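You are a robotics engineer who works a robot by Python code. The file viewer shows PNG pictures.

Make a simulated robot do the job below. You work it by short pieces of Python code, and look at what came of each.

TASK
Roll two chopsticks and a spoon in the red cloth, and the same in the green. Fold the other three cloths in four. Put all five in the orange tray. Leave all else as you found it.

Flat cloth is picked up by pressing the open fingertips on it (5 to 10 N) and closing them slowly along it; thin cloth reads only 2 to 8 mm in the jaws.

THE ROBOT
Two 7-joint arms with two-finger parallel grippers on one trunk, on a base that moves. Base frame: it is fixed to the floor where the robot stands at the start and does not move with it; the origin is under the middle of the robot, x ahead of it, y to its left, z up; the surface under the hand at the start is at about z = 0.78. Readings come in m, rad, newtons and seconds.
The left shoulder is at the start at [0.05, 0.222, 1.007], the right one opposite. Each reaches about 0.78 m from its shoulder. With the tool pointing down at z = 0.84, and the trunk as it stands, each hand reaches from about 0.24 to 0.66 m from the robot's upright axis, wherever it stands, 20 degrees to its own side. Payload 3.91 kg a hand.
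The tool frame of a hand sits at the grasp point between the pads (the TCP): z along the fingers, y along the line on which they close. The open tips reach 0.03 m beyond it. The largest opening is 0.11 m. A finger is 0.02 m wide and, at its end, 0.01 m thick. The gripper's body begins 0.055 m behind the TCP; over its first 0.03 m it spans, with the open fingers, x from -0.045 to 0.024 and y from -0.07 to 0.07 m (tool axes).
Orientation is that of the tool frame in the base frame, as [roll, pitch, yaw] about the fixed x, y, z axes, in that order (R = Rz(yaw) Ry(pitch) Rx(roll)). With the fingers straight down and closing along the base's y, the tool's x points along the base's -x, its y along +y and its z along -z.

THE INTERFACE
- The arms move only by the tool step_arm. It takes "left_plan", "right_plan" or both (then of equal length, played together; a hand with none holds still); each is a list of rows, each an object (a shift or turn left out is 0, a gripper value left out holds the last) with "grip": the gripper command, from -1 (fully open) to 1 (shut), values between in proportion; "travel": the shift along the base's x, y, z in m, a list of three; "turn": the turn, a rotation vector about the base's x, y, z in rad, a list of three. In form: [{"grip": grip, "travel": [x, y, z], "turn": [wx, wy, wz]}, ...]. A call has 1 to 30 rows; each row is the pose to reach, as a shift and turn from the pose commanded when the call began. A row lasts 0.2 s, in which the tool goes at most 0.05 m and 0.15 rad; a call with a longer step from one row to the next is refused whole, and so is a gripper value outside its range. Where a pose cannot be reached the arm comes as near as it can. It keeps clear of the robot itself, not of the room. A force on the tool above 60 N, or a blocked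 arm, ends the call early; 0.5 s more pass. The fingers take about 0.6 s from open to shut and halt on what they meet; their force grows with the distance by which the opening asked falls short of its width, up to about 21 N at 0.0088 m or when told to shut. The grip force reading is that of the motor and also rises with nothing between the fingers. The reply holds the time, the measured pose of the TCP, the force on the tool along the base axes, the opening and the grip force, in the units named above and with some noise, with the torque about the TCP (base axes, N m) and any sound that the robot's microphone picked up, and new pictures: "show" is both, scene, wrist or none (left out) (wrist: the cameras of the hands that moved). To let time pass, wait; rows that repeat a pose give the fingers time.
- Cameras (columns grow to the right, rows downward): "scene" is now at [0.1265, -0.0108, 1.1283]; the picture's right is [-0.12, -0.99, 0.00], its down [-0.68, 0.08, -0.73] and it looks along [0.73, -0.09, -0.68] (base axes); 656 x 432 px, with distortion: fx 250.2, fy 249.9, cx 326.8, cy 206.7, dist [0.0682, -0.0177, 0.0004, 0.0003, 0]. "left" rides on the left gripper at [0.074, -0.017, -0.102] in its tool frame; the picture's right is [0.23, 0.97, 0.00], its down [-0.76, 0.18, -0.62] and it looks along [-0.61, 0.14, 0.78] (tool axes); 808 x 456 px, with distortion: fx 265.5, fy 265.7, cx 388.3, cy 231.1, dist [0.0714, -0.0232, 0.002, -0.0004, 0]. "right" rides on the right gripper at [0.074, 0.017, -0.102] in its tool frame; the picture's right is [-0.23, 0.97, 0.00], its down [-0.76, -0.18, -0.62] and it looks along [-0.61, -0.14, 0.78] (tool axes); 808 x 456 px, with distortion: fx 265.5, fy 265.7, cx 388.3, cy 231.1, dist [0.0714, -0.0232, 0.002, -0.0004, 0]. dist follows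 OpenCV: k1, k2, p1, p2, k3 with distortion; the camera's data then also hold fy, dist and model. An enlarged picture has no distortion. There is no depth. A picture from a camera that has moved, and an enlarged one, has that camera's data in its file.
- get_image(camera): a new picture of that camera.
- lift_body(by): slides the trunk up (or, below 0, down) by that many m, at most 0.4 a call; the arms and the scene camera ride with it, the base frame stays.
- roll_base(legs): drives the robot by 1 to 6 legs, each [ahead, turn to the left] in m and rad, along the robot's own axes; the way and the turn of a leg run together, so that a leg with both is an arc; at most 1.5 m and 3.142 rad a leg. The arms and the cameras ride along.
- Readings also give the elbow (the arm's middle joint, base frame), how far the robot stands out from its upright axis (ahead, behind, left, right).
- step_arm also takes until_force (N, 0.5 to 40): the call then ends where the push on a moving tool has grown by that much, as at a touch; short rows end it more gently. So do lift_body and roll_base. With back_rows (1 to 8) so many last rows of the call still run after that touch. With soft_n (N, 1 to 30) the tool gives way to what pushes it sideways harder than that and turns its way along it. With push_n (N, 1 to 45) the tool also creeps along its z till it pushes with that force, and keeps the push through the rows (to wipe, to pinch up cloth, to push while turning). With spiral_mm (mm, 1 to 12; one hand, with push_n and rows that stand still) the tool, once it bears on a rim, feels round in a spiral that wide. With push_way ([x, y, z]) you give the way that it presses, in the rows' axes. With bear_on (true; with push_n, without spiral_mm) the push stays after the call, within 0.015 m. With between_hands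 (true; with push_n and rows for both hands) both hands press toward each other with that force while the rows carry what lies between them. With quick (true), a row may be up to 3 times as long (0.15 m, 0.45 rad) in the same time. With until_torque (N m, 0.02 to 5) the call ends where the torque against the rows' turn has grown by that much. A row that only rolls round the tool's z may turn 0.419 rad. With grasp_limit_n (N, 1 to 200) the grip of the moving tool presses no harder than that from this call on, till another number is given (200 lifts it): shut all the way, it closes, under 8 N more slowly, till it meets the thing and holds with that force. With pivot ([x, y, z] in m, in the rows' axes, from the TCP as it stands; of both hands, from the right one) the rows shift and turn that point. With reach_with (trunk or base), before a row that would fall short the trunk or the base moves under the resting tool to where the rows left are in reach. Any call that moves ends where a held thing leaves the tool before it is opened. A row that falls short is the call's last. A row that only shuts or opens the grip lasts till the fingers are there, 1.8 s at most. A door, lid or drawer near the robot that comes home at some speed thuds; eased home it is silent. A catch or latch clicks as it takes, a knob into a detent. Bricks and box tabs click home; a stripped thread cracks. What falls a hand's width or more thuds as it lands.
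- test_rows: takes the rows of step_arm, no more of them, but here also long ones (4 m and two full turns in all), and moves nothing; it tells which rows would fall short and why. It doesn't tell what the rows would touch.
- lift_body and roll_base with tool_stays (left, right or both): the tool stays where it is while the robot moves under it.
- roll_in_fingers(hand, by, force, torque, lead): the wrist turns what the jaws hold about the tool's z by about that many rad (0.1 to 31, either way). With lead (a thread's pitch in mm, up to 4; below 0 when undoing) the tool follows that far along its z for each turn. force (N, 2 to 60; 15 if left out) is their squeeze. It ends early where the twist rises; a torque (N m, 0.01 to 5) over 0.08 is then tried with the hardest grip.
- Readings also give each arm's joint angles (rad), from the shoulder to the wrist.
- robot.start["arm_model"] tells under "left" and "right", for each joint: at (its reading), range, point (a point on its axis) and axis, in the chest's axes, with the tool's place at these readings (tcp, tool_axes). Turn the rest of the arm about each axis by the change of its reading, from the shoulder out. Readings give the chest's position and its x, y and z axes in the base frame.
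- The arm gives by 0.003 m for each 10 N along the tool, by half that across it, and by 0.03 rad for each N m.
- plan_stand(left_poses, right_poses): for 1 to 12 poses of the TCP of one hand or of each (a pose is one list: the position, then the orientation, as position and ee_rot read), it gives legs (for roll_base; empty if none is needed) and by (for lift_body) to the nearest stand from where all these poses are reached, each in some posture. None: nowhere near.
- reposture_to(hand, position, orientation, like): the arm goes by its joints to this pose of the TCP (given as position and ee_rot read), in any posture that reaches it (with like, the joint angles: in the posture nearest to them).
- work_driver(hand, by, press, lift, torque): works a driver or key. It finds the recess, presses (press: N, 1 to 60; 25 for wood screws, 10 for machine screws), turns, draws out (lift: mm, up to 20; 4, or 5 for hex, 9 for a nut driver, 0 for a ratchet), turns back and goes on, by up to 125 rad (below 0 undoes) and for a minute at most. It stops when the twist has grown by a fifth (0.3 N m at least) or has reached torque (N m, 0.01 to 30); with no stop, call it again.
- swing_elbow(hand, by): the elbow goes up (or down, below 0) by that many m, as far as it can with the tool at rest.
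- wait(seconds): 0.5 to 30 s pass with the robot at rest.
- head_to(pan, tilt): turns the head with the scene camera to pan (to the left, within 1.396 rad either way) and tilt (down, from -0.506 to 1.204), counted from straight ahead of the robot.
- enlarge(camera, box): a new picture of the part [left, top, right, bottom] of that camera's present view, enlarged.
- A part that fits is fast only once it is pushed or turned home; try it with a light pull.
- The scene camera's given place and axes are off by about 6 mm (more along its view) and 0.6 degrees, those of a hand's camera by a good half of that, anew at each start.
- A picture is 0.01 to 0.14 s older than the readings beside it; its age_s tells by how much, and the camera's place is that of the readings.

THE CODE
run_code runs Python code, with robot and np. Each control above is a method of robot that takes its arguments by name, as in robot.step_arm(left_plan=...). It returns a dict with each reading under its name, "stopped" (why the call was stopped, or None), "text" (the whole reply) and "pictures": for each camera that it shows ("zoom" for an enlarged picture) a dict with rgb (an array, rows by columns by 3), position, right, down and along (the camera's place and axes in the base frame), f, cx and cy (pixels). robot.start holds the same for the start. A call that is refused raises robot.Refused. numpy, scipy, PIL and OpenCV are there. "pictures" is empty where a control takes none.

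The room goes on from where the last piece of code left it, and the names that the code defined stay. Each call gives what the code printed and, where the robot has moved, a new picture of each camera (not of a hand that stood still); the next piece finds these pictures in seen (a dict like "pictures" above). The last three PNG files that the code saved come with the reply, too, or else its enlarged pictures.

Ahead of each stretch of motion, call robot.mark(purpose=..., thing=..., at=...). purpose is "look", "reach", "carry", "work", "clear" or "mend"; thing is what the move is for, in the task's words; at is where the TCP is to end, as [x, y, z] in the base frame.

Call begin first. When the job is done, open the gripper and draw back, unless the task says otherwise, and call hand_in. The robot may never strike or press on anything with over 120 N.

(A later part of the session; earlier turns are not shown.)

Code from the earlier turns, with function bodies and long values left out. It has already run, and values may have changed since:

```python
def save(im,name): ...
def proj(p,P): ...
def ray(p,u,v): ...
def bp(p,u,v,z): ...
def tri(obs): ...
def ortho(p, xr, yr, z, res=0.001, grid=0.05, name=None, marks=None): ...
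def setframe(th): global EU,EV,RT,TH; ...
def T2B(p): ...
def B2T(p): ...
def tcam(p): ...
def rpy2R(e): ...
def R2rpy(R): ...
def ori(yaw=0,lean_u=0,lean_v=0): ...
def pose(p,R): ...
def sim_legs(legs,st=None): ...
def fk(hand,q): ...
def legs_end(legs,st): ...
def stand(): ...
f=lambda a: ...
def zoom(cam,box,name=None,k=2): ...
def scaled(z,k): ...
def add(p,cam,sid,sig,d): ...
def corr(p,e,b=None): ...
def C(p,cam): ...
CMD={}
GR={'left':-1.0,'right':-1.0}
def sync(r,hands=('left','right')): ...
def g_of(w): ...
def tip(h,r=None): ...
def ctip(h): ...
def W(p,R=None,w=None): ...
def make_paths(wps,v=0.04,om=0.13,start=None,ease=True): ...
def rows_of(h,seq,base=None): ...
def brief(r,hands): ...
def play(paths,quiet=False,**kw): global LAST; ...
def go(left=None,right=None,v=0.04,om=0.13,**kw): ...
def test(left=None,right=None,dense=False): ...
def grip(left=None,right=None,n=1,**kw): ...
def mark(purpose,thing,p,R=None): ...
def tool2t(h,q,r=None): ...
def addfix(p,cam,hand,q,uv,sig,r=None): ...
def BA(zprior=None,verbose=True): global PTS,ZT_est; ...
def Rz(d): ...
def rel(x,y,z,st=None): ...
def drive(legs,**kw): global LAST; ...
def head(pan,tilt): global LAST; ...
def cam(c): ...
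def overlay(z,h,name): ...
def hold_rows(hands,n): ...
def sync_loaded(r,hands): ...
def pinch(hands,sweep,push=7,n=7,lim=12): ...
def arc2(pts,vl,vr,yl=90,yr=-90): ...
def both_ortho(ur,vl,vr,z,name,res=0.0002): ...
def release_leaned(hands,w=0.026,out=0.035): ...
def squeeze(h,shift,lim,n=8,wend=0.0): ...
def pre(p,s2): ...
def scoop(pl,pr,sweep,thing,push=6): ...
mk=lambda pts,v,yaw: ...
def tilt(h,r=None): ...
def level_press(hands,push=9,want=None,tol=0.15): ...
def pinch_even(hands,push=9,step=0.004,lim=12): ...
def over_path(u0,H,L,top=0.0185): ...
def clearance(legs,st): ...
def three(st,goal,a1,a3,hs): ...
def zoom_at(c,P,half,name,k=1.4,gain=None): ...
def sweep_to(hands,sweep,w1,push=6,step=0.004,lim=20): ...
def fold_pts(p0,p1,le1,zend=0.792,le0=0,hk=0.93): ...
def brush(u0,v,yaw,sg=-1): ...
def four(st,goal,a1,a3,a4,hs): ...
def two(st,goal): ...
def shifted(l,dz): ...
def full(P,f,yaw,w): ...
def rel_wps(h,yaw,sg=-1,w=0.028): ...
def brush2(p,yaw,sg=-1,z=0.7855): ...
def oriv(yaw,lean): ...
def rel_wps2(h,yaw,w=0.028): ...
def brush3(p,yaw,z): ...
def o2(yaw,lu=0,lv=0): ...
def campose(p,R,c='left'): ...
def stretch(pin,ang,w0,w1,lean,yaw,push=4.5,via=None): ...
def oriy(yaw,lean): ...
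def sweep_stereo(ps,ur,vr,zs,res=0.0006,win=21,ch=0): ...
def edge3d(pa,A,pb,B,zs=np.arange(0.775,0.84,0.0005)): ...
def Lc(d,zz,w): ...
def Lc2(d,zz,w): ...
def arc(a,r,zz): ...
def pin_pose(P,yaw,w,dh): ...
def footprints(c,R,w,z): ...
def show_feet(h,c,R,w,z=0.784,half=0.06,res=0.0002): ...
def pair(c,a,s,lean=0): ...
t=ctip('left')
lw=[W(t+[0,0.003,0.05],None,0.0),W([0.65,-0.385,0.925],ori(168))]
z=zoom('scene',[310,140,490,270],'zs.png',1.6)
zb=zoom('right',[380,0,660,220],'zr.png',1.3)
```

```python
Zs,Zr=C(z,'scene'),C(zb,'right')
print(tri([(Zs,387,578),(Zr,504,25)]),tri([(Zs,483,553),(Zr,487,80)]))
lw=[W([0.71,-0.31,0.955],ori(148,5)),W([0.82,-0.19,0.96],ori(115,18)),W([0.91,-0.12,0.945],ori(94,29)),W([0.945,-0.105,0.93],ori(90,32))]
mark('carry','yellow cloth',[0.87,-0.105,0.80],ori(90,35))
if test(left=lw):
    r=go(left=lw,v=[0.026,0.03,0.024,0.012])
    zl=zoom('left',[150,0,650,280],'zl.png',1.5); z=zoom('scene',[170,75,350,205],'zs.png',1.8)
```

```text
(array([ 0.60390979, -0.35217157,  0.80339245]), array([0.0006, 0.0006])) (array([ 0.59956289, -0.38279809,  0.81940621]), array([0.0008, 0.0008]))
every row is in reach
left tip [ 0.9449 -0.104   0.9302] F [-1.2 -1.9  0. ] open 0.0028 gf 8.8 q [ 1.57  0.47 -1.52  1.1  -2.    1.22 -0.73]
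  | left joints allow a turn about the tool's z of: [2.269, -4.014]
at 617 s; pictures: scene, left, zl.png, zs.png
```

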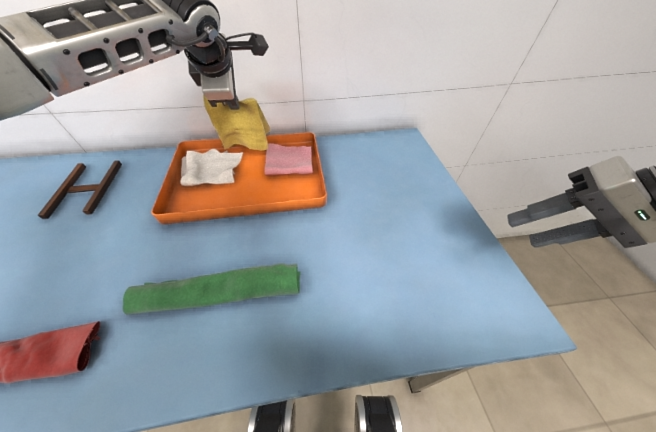

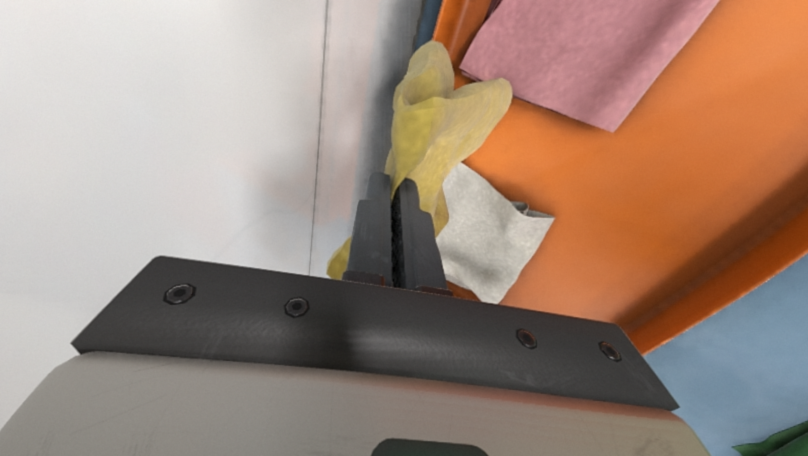

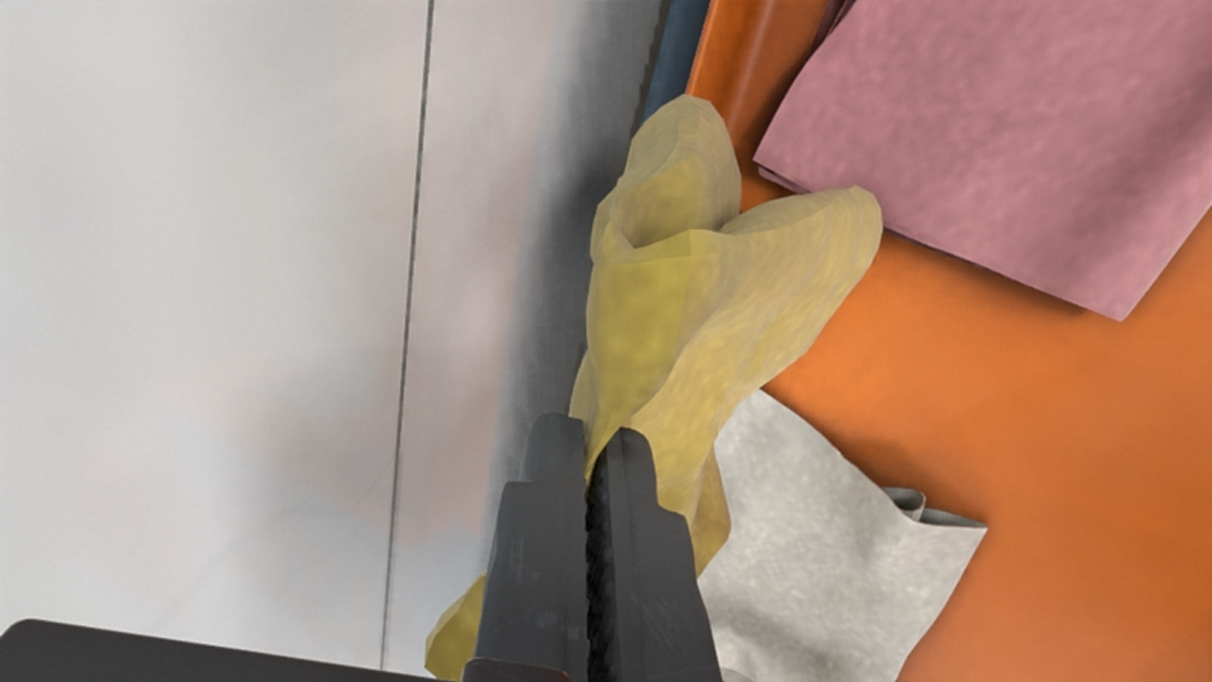

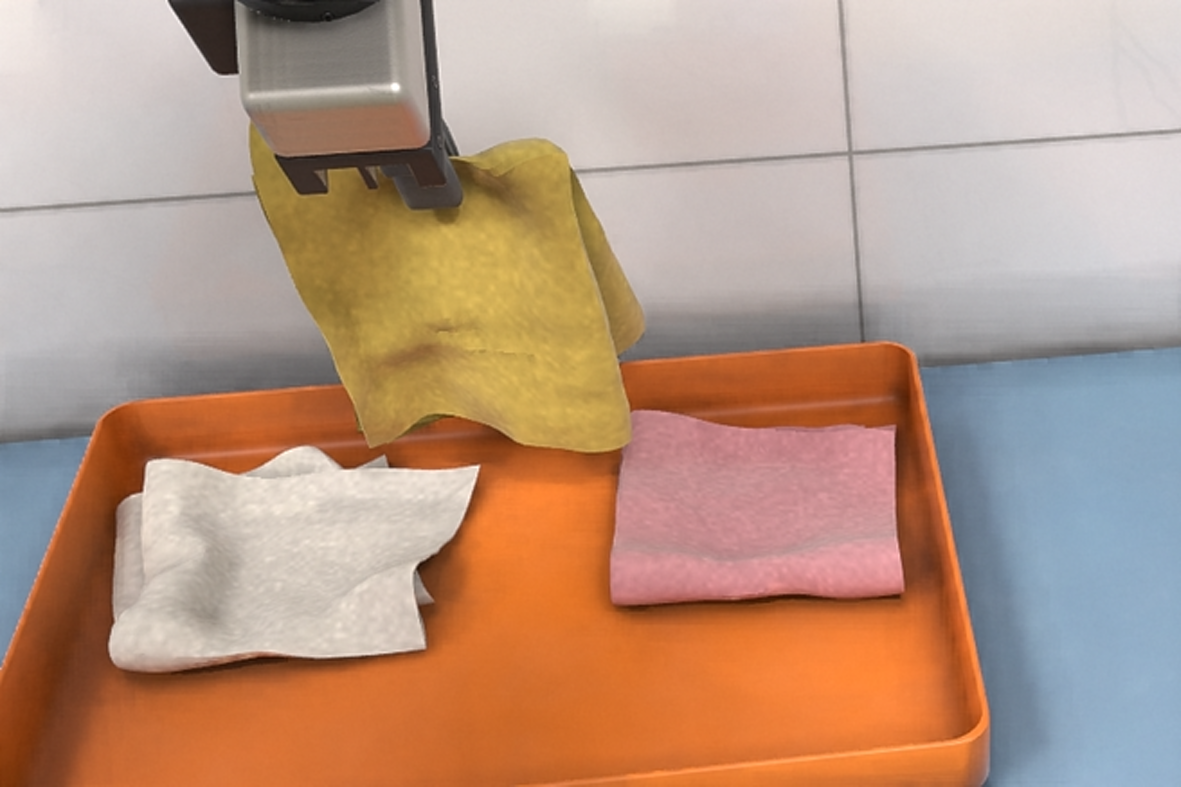

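```python
Zs,Zl=C(z,'scene'),C(zl,'left')
print('near fold end',tri([(Zs,627,445),(Zl,872,195)]))
print('far fold end',tri([(Zs,645,330),(Zl,690,96)]))
print('near open corner',tri([(Zs,372,447),(Zl,730,535)]))
print('white tip',tri([(Zs,480,464),(Zl,762,388)]),'white near',tri([(Zs,425,649),(Zl,987,527)]))
print('pink near-left',tri([(Zs,611,585),(Zl,1122,320)]),'pink far-left',tri([(Zs,633,411),(Zl,753,160)]))
ortho(Zs,(0.72,1.02),(-0.30,0.10),0.79,0.0004,0.02,'o.png');
```

```text
near fold end (array([ 0.93069999, -0.15613113,  0.81407973]), array([0.0016, 0.0016]))
far fold end (array([ 0.98556523, -0.1665459 ,  0.83525671]), array([0.0008, 0.0008]))
near open corner (array([ 0.9224453 , -0.04983953,  0.83174433]), array([0.004, 0.004]))
white tip (array([ 0.93941558, -0.08989654,  0.80448521]), array([0.0002, 0.0002])) white near (array([ 0.8464242 , -0.06984376,  0.78359242]), array([0.0007, 0.0007]))
pink near-left (array([ 0.85452717, -0.14727985,  0.8012285 ]), array([0.0009, 0.0009])) pink far-left (array([ 0.97218356, -0.15522447,  0.80293659]), array([0.0001, 0.0001]))
at 617 s; pictures: o.png
```

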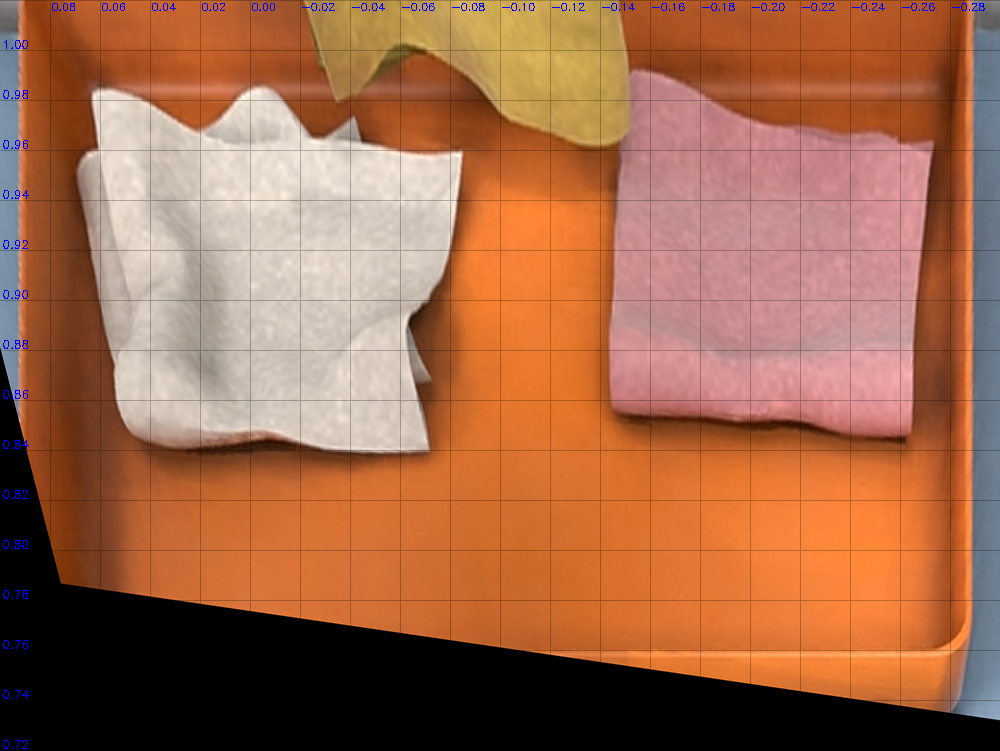

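```python
vv=-0.106
lw=[W([0.964,vv,0.925],ori(90,33)),W([0.968,vv,0.905]),W([0.938,vv,0.896]),W([0.903,vv,0.881]),W([0.873,vv,0.85]),W([0.856,vv,0.82])]
mark('carry','yellow cloth',lw[-1][0],ori(90,33))
if test(left=lw):
    r=go(left=lw,v=[0.012,0.009,0.014,0.015,0.014,0.011])
    zl=zoom('left',[150,0,650,280],'zl.png',1.5); z=zoom('scene',[170,95,350,225],'zs.png',1.8)
```

```text
every row is in reach
left tip [ 0.8556 -0.1049  0.8199] F [ 0.3 -0.4  2.9] open 0.0028 gf 8.2 q [ 1.38  0.66 -1.62  1.57 -2.27  1.16 -0.33]
  | left joints allow a turn about the tool's z of: [2.967, -3.84]
at 621 s; pictures: scene, left, zl.png, zs.png
```

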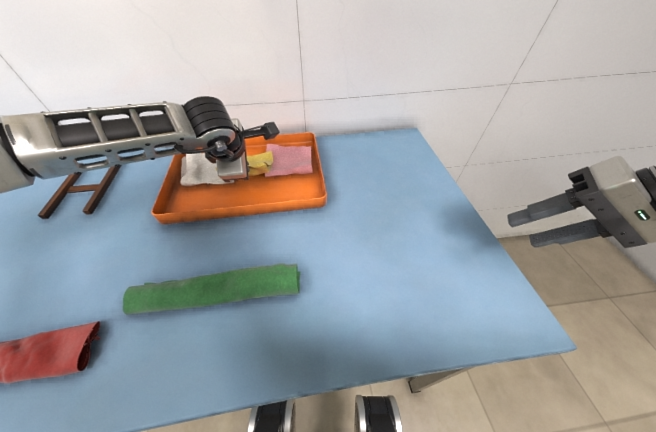

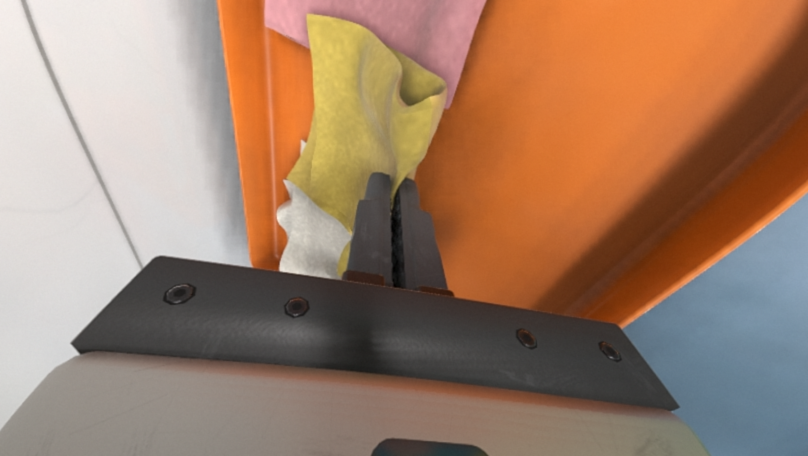

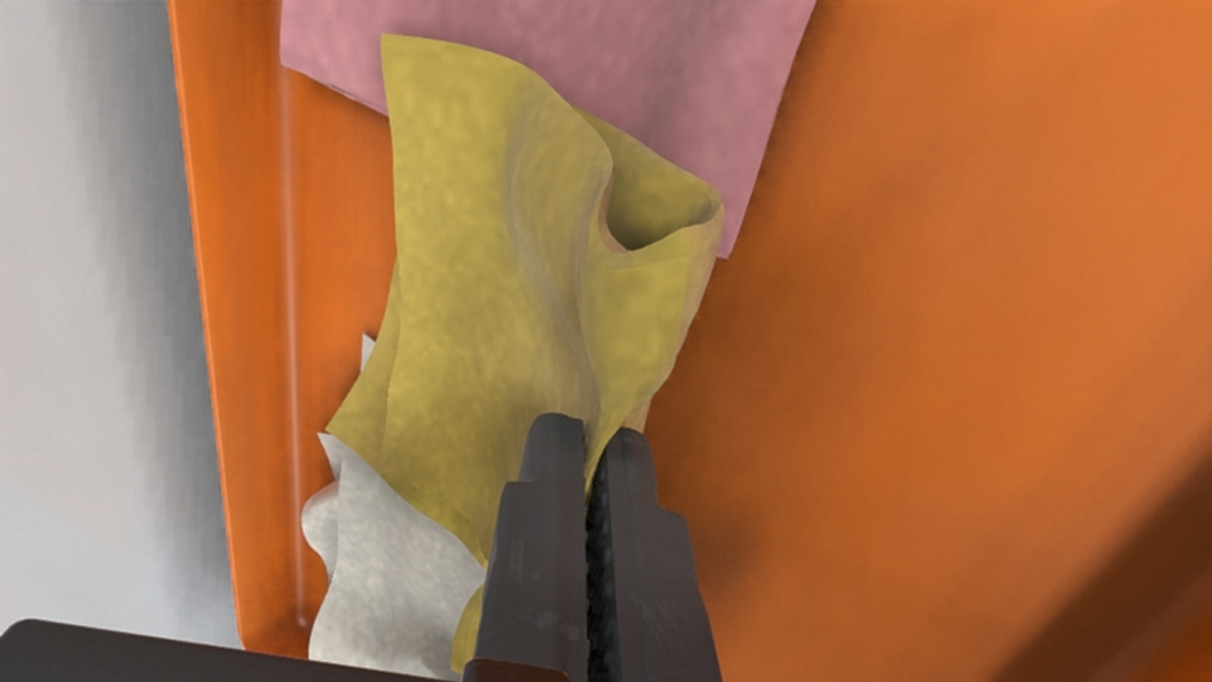

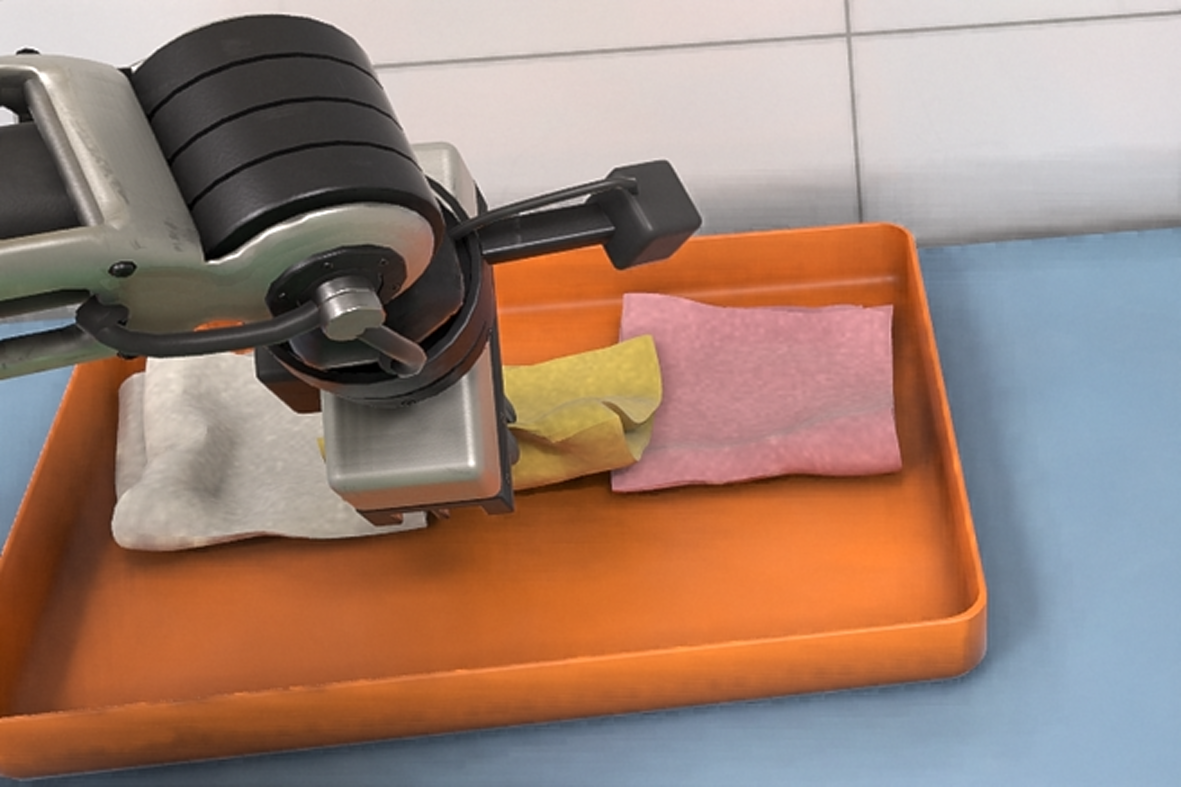

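```python
Zs,Zl=C(z,'scene'),C(zl,'left')
print('top fold end',tri([(Zs,653,335),(Zl,382,35)]))
print('spine right',tri([(Zs,636,462),(Zl,722,205)]))
print('notch',tri([(Zs,603,403),(Zl,612,165)]))
for zz in (0.795,0.805): print(np.round(bp(Zl,328,430,zz),3),np.round(bp(Zl,382,455,zz),3),np.round(bp(Zl,578,108,zz),3))
zl2=zoom('left',[330,0,490,200],'zl.png',1.6)
ortho(cam('left'),(0.80,1.0),(-0.22,0.0),0.80,0.0003,0.01,'o.png');
```

```text
top fold end (array([ 0.93958564, -0.16393362,  0.80143499]), array([0.0001, 0.0001]))
spine right (array([ 0.84964339, -0.1571042 ,  0.80523466]), array([0., 0.]))
notch (array([ 0.8622061 , -0.15370534,  0.82618171]), array([0.0061, 0.0061]))
[ 0.963 -0.051  0.795] [ 0.937 -0.054  0.795] [ 0.89  -0.163  0.795]
[ 0.951 -0.06   0.805] [ 0.928 -0.063  0.805] [ 0.884 -0.164  0.805]
at 621 s; pictures: zl.png, o.png
```

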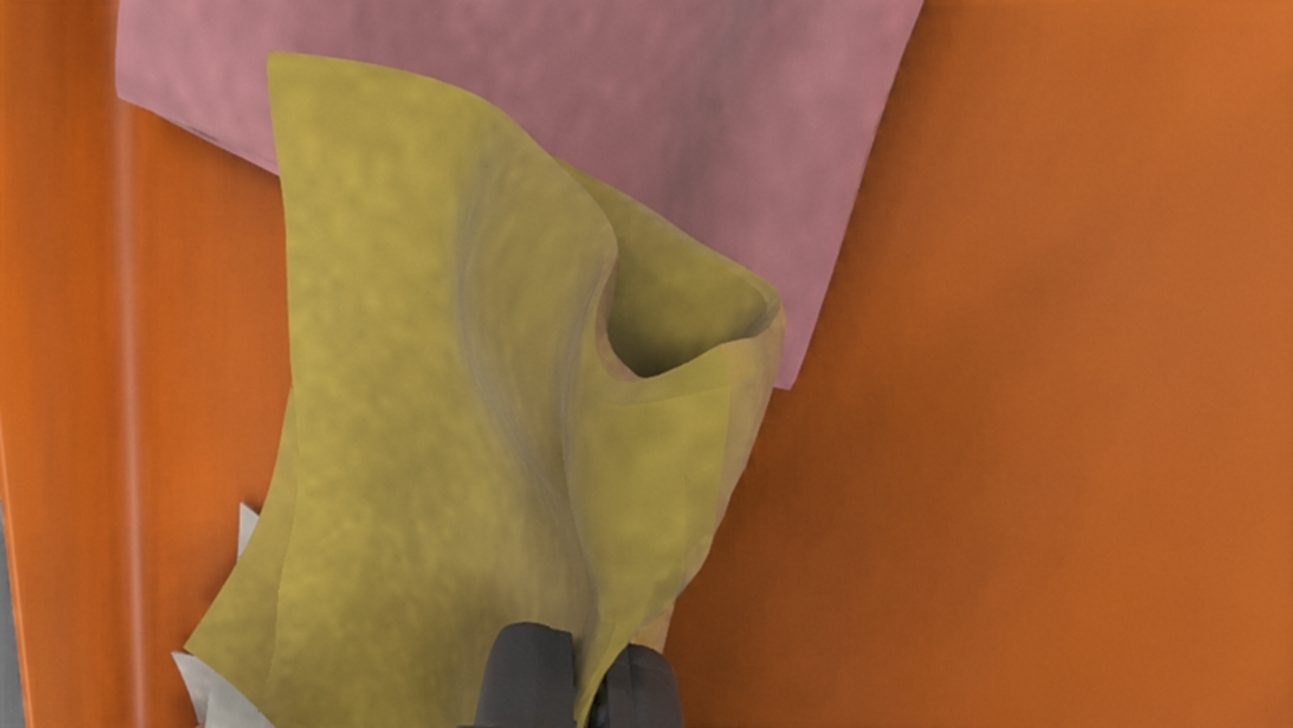

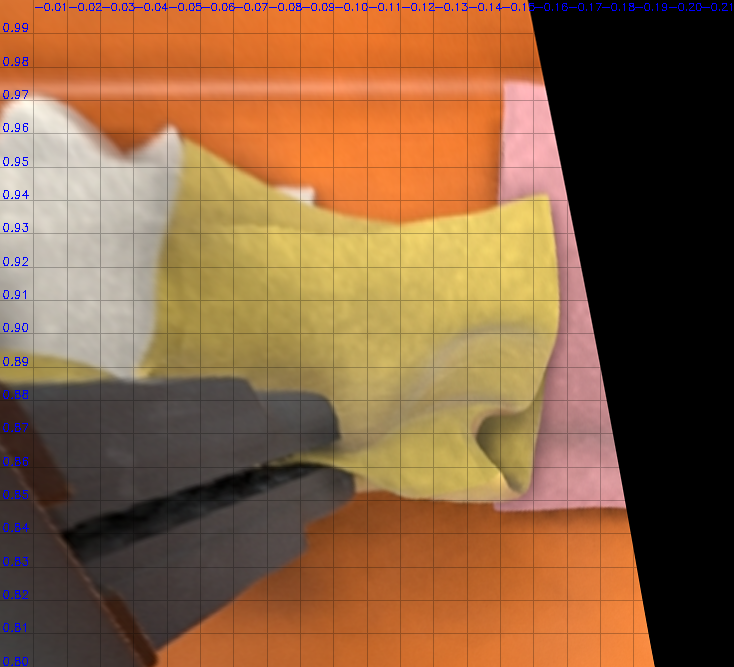

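```python
lw=[W([0.843,vv,0.808],ori(90,34)),W([0.842,vv,0.799]),W([0.866,vv,0.798])]
mark('carry','yellow cloth',lw[-1][0],ori(90,34))
if test(left=lw):
    r=go(left=lw,v=[0.008,0.006,0.006])
    zl=zoom('left',[250,0,550,260],'zl.png',1.5); z=zoom('scene',[170,95,350,225],'zs.png',1.8)
    ortho(cam('left'),(0.80,1.0),(-0.22,0.0),0.80,0.0003,0.01,'o.png');
```

```text
every row is in reach
left tip [ 0.8657 -0.105   0.7983] F [-1.5 -0.8  0.7] open 0.0028 gf 7.5 q [ 1.34  0.63 -1.64  1.5  -2.31  1.11 -0.33]
  | left joints allow a turn about the tool's z of: [2.967, -3.84]
at 623 s; pictures: scene, left, zl.png, zs.png, o.png
```

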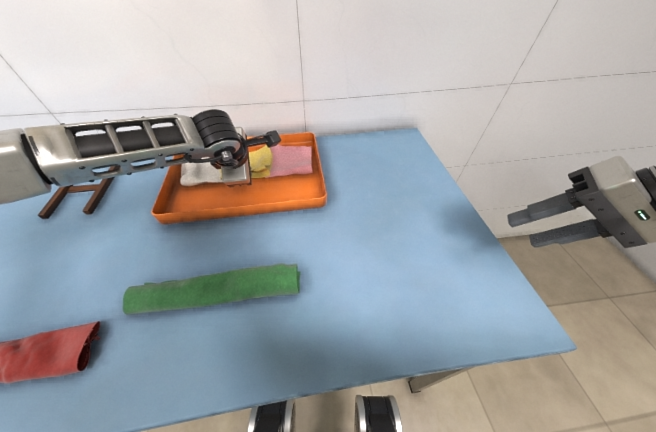

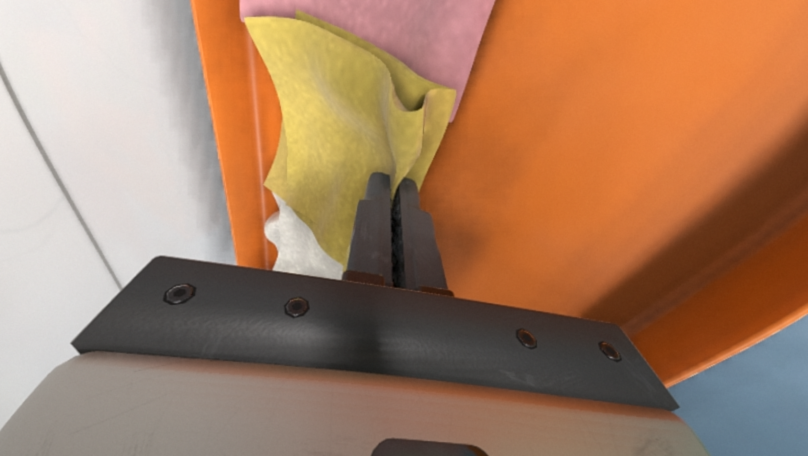

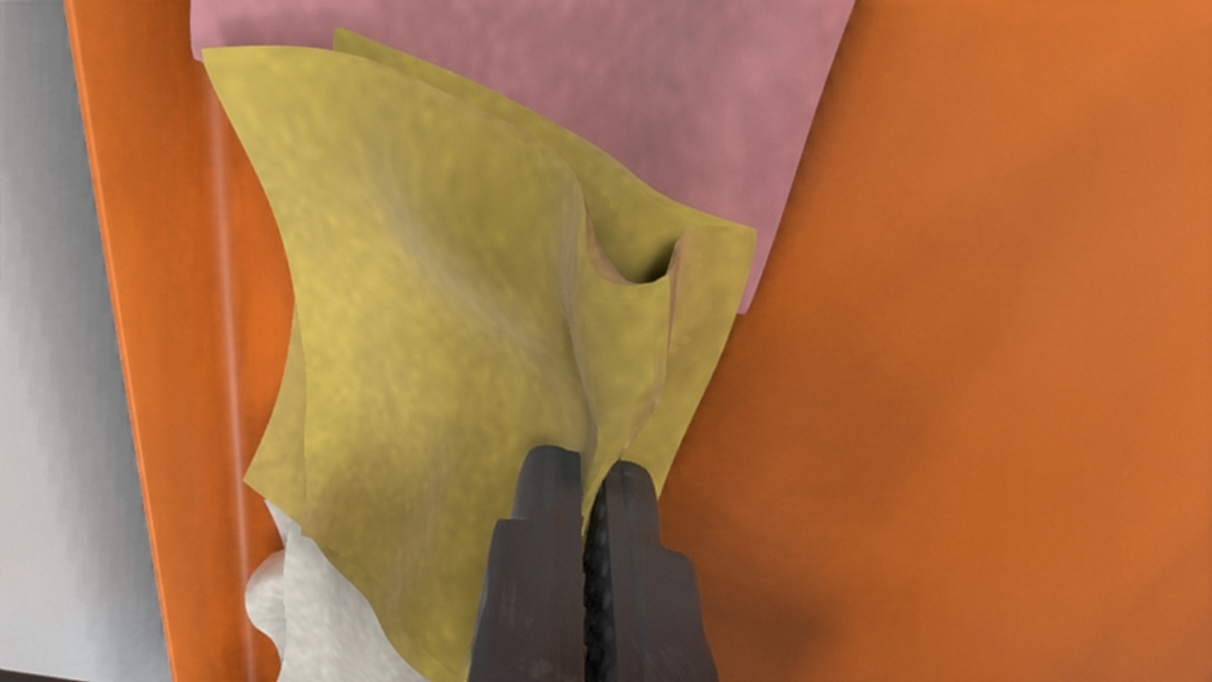

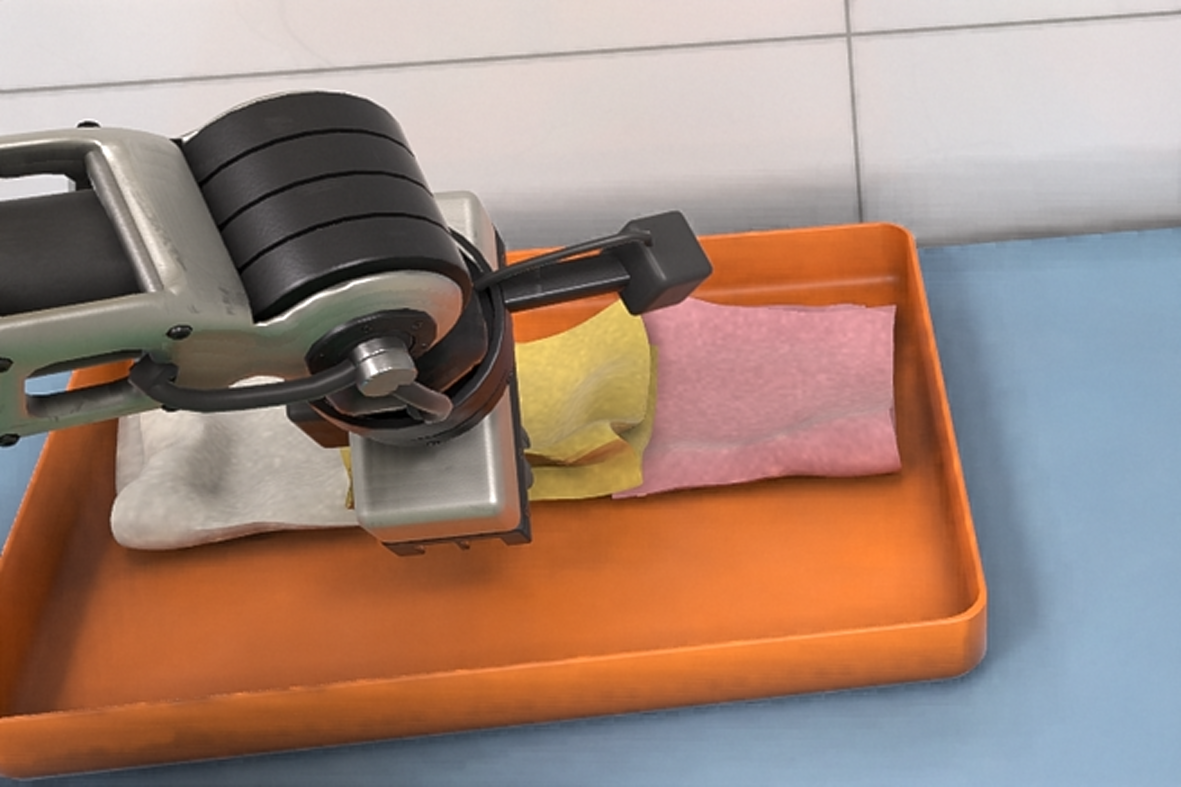

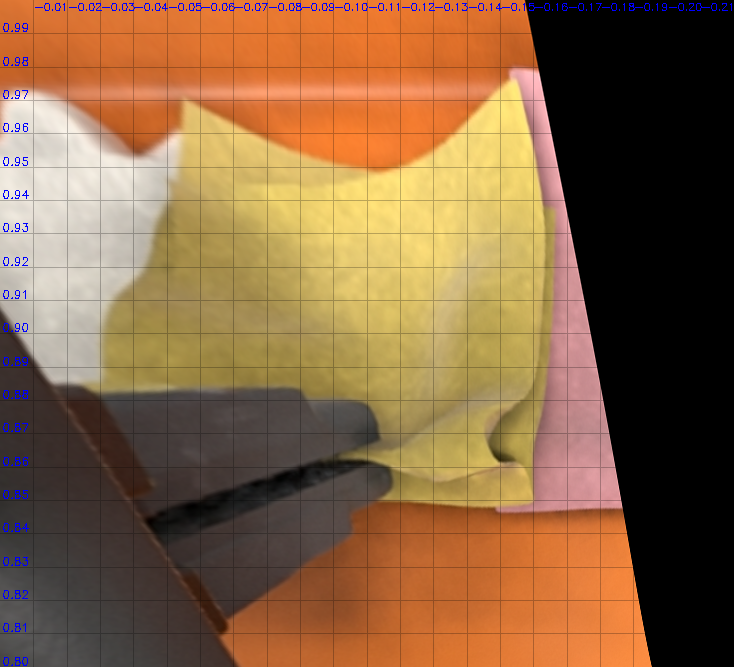

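```python
mark('work','yellow cloth',[0.849,vv,0.797],ori(90,34))
go(left=[W([0.849,vv,0.797])],v=0.006,quiet=True)
R=RT.T@CMD['left'][1]; y=R[:,1]*np.sign(R[2,1]); p=ctip('left'); p1=p+y*0.011
lw=[W(p1,None,0.028),W(p1+[-0.024,0,0.016]),W(p1+[-0.045,0,0.05],ori(90,28),0.04)]
mark('clear','yellow cloth',lw[-1][0],lw[-1][1])
if test(left=lw):
    r=go(left=lw,v=[0.004,0.011,0.02])
    zl=zoom('left',[150,0,550,280],'zl.png',1.5); z=zoom('scene',[170,95,350,225],'zs.png',1.8)
    ortho(cam('left'),(0.78,1.0),(-0.22,0.04),0.80,0.0003,0.01,'o.png');
```

```text
every row is in reach
left tip [ 0.8129 -0.1047  0.8537] F [0.4 0.3 0.6] open 0.0409 gf 0.0 q [ 1.44  0.72 -1.57  1.74 -2.15  1.32 -0.33]
  | left joints allow a turn about the tool's z of: [2.793, -3.84]
at 627 s; pictures: scene, left, zl.png, zs.png, o.png
```

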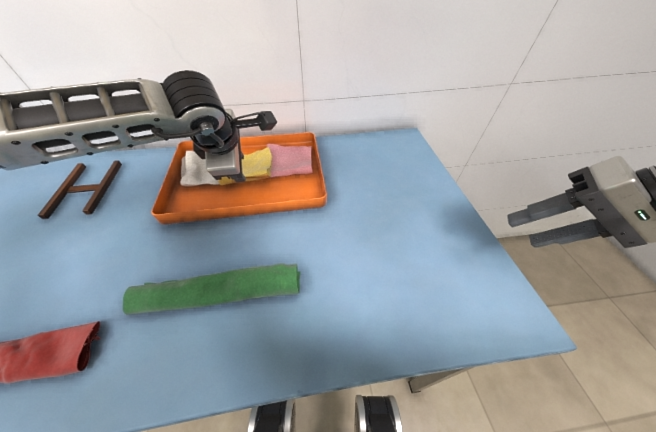

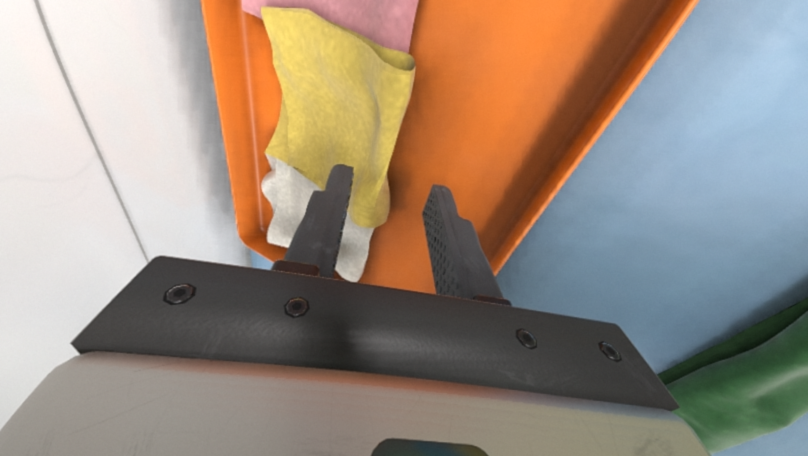

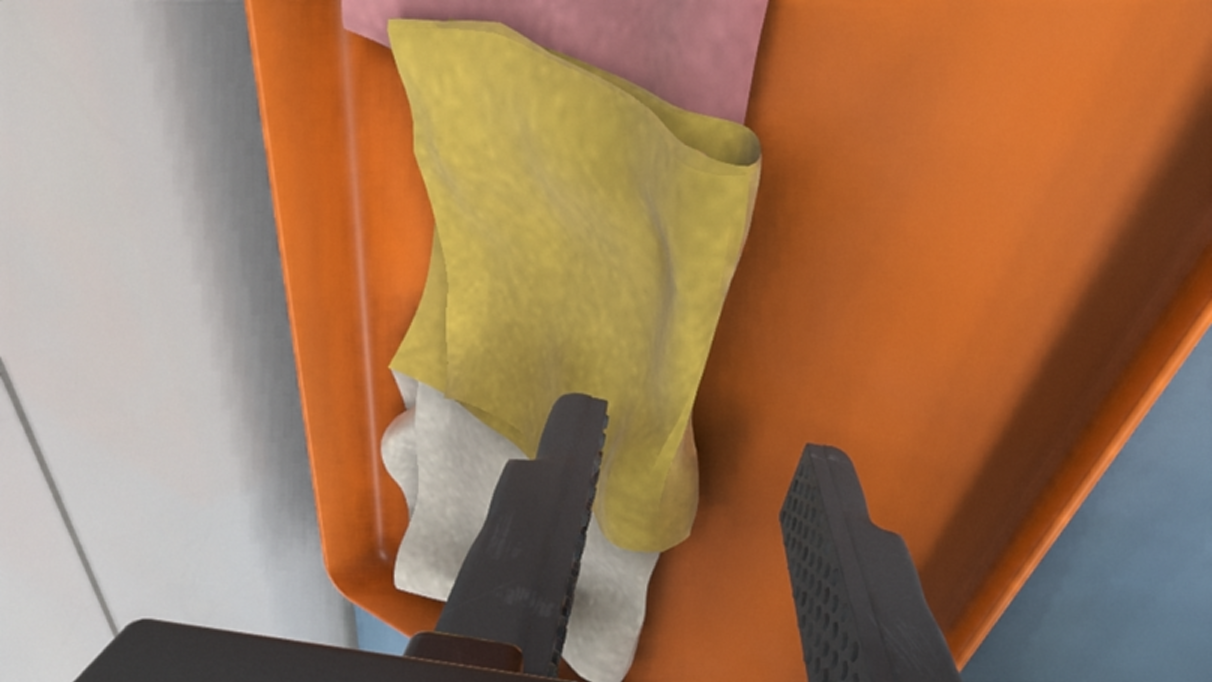

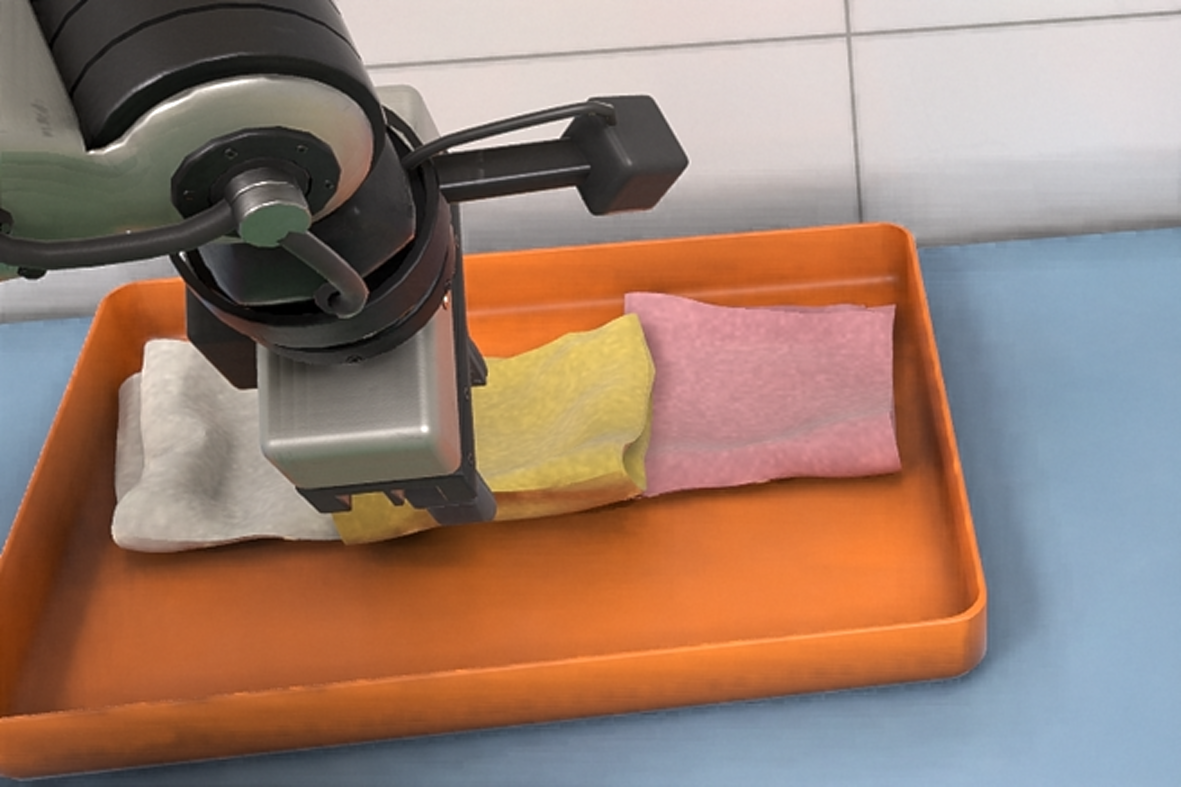

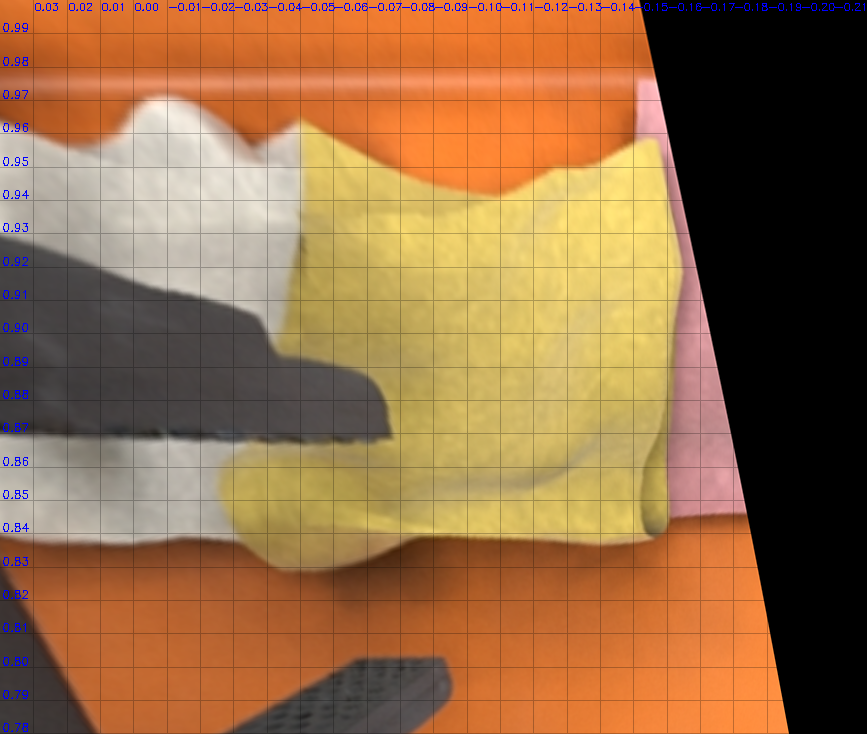

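```python
lw=[W([0.74,-0.095,0.885],ori(90,18),0.055),W([0.63,-0.075,0.875],ori(90,5),0.075),W([0.578,-0.066,0.84],ori(90,0),0.075)]
mark('reach','green roll',[0.578,-0.066,0.784],ori(90))
if test(left=lw):
    r=go(left=lw,v=[0.035,0.04,0.025])
    zl=zoom('left',[150,0,650,280],'zl.png',1.5); z=zoom('scene',[100,120,350,330],'zs.png',1.8)
    ortho(cam('left'),(0.50,0.66),(-0.24,0.10),0.795,0.0003,0.01,'o.png');
```

```text
every row is in reach
left tip [ 0.5778 -0.0648  0.8399] F [ 0.7 -0.3  2.1] open 0.0756 gf 0.0 q [ 1.4   1.01 -1.57  2.32 -1.74  1.53 -0.11]
  | left joints allow a turn about the tool's z of: [2.793, -3.142]
at 629 s; pictures: scene, left, zl.png, zs.png, o.png
```

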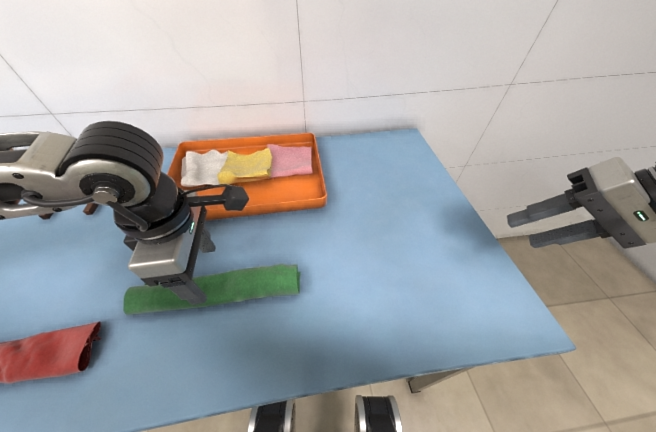

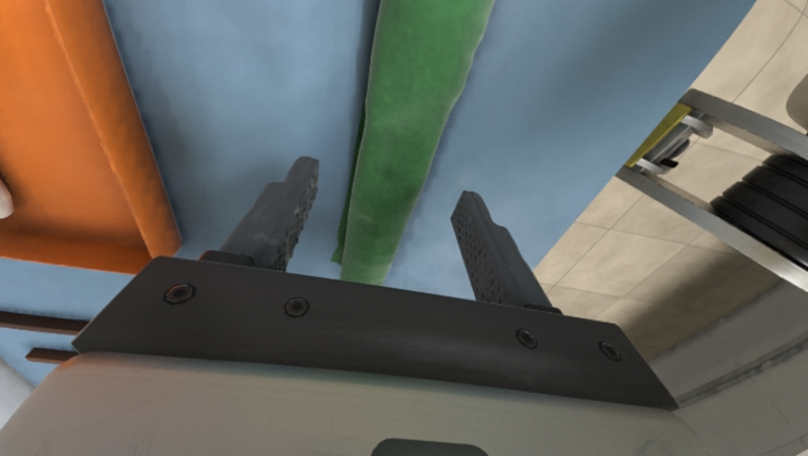

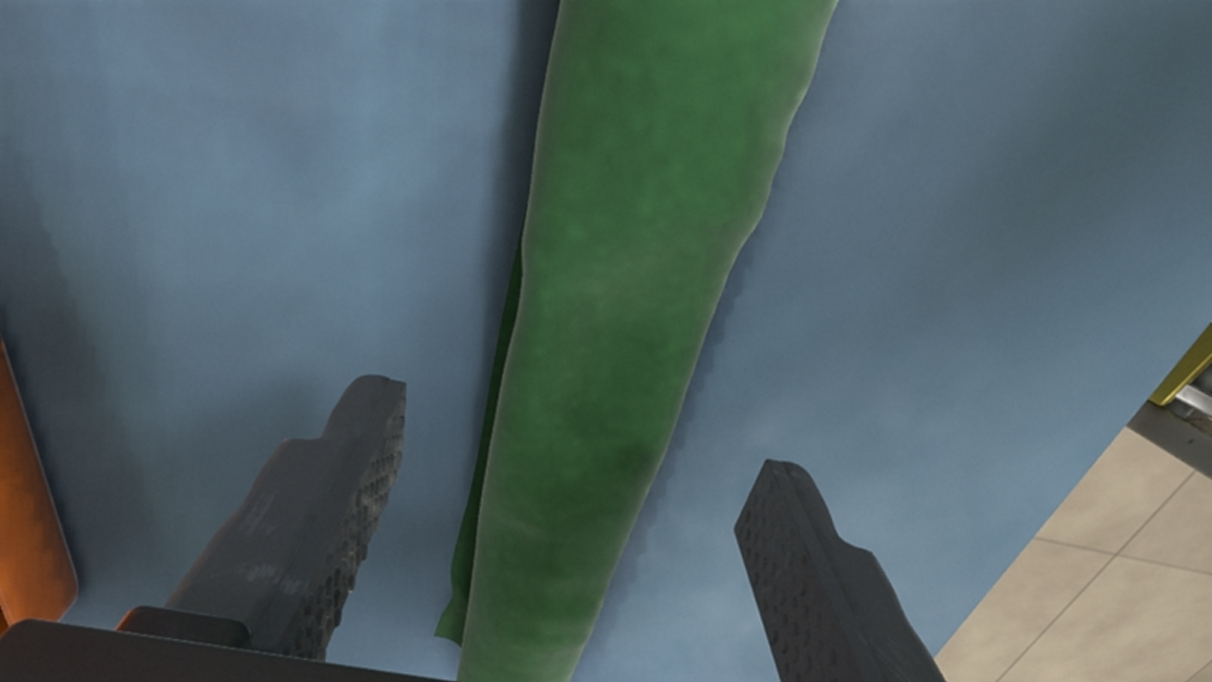

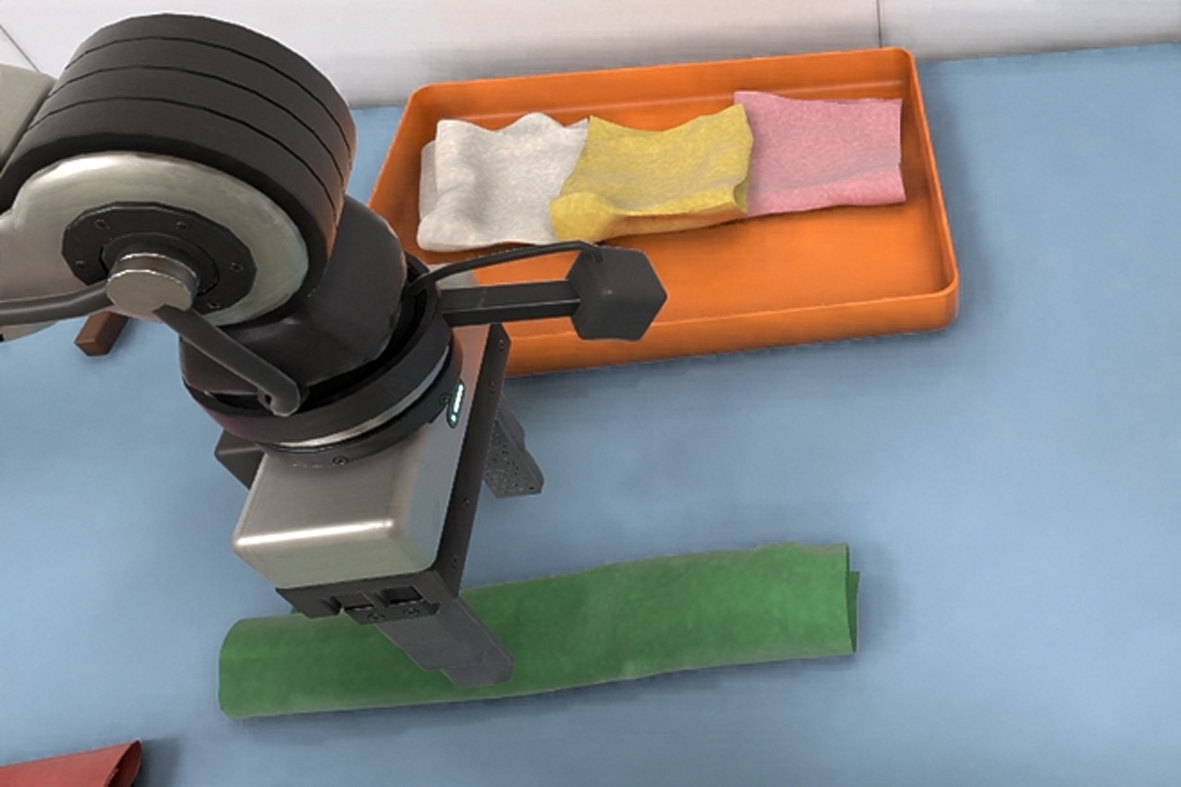

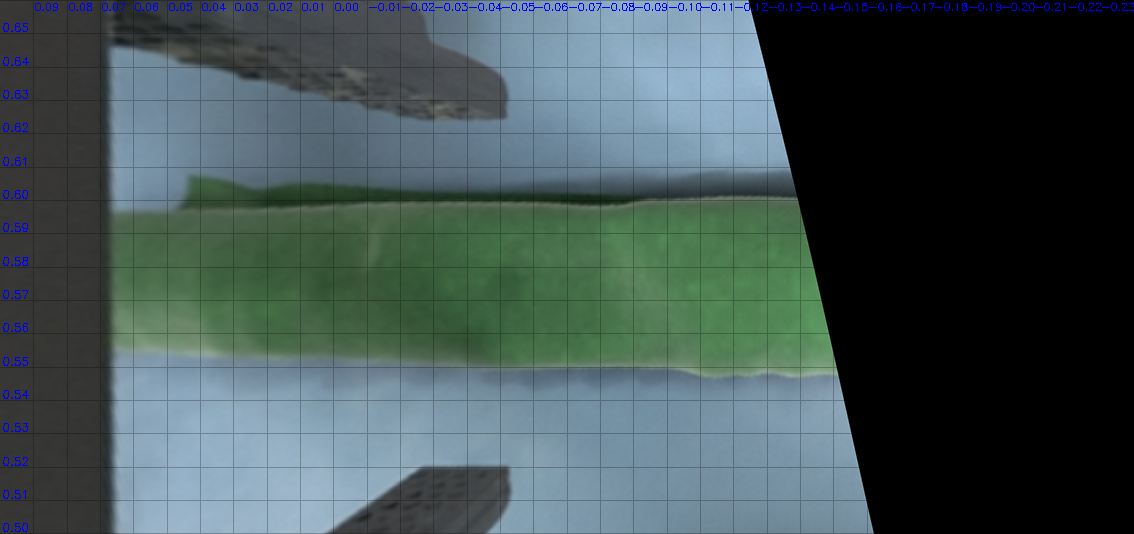

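```python
cG=np.array([0.574,-0.067,0])
mark('reach','green roll',cG+[0.01,0,0.783],ori(90))
go(left=[W(cG+[0,0,0.80],ori(90),0.072),W(cG+[0,0,0.7835],None,0.068)],v=[0.018,0.008],quiet=True)
r=squeeze('left',[0.010,0,0],6)
zl=zoom('left',[150,0,650,280],'zl.png',1.5); z=zoom('scene',[100,220,330,340],'zs.png',1.8)
```

```text
left tip [ 0.5839 -0.0663  0.7844] F [-0.6  1.   0.9] open 0.0174 gf 5.4 q [ 1.28  0.98 -1.64  2.23 -1.89  1.44 -0.14]
  | left joints allow a turn about the tool's z of: [2.967, -3.142]
at 635 s; pictures: scene, left, zl.png, zs.png
```

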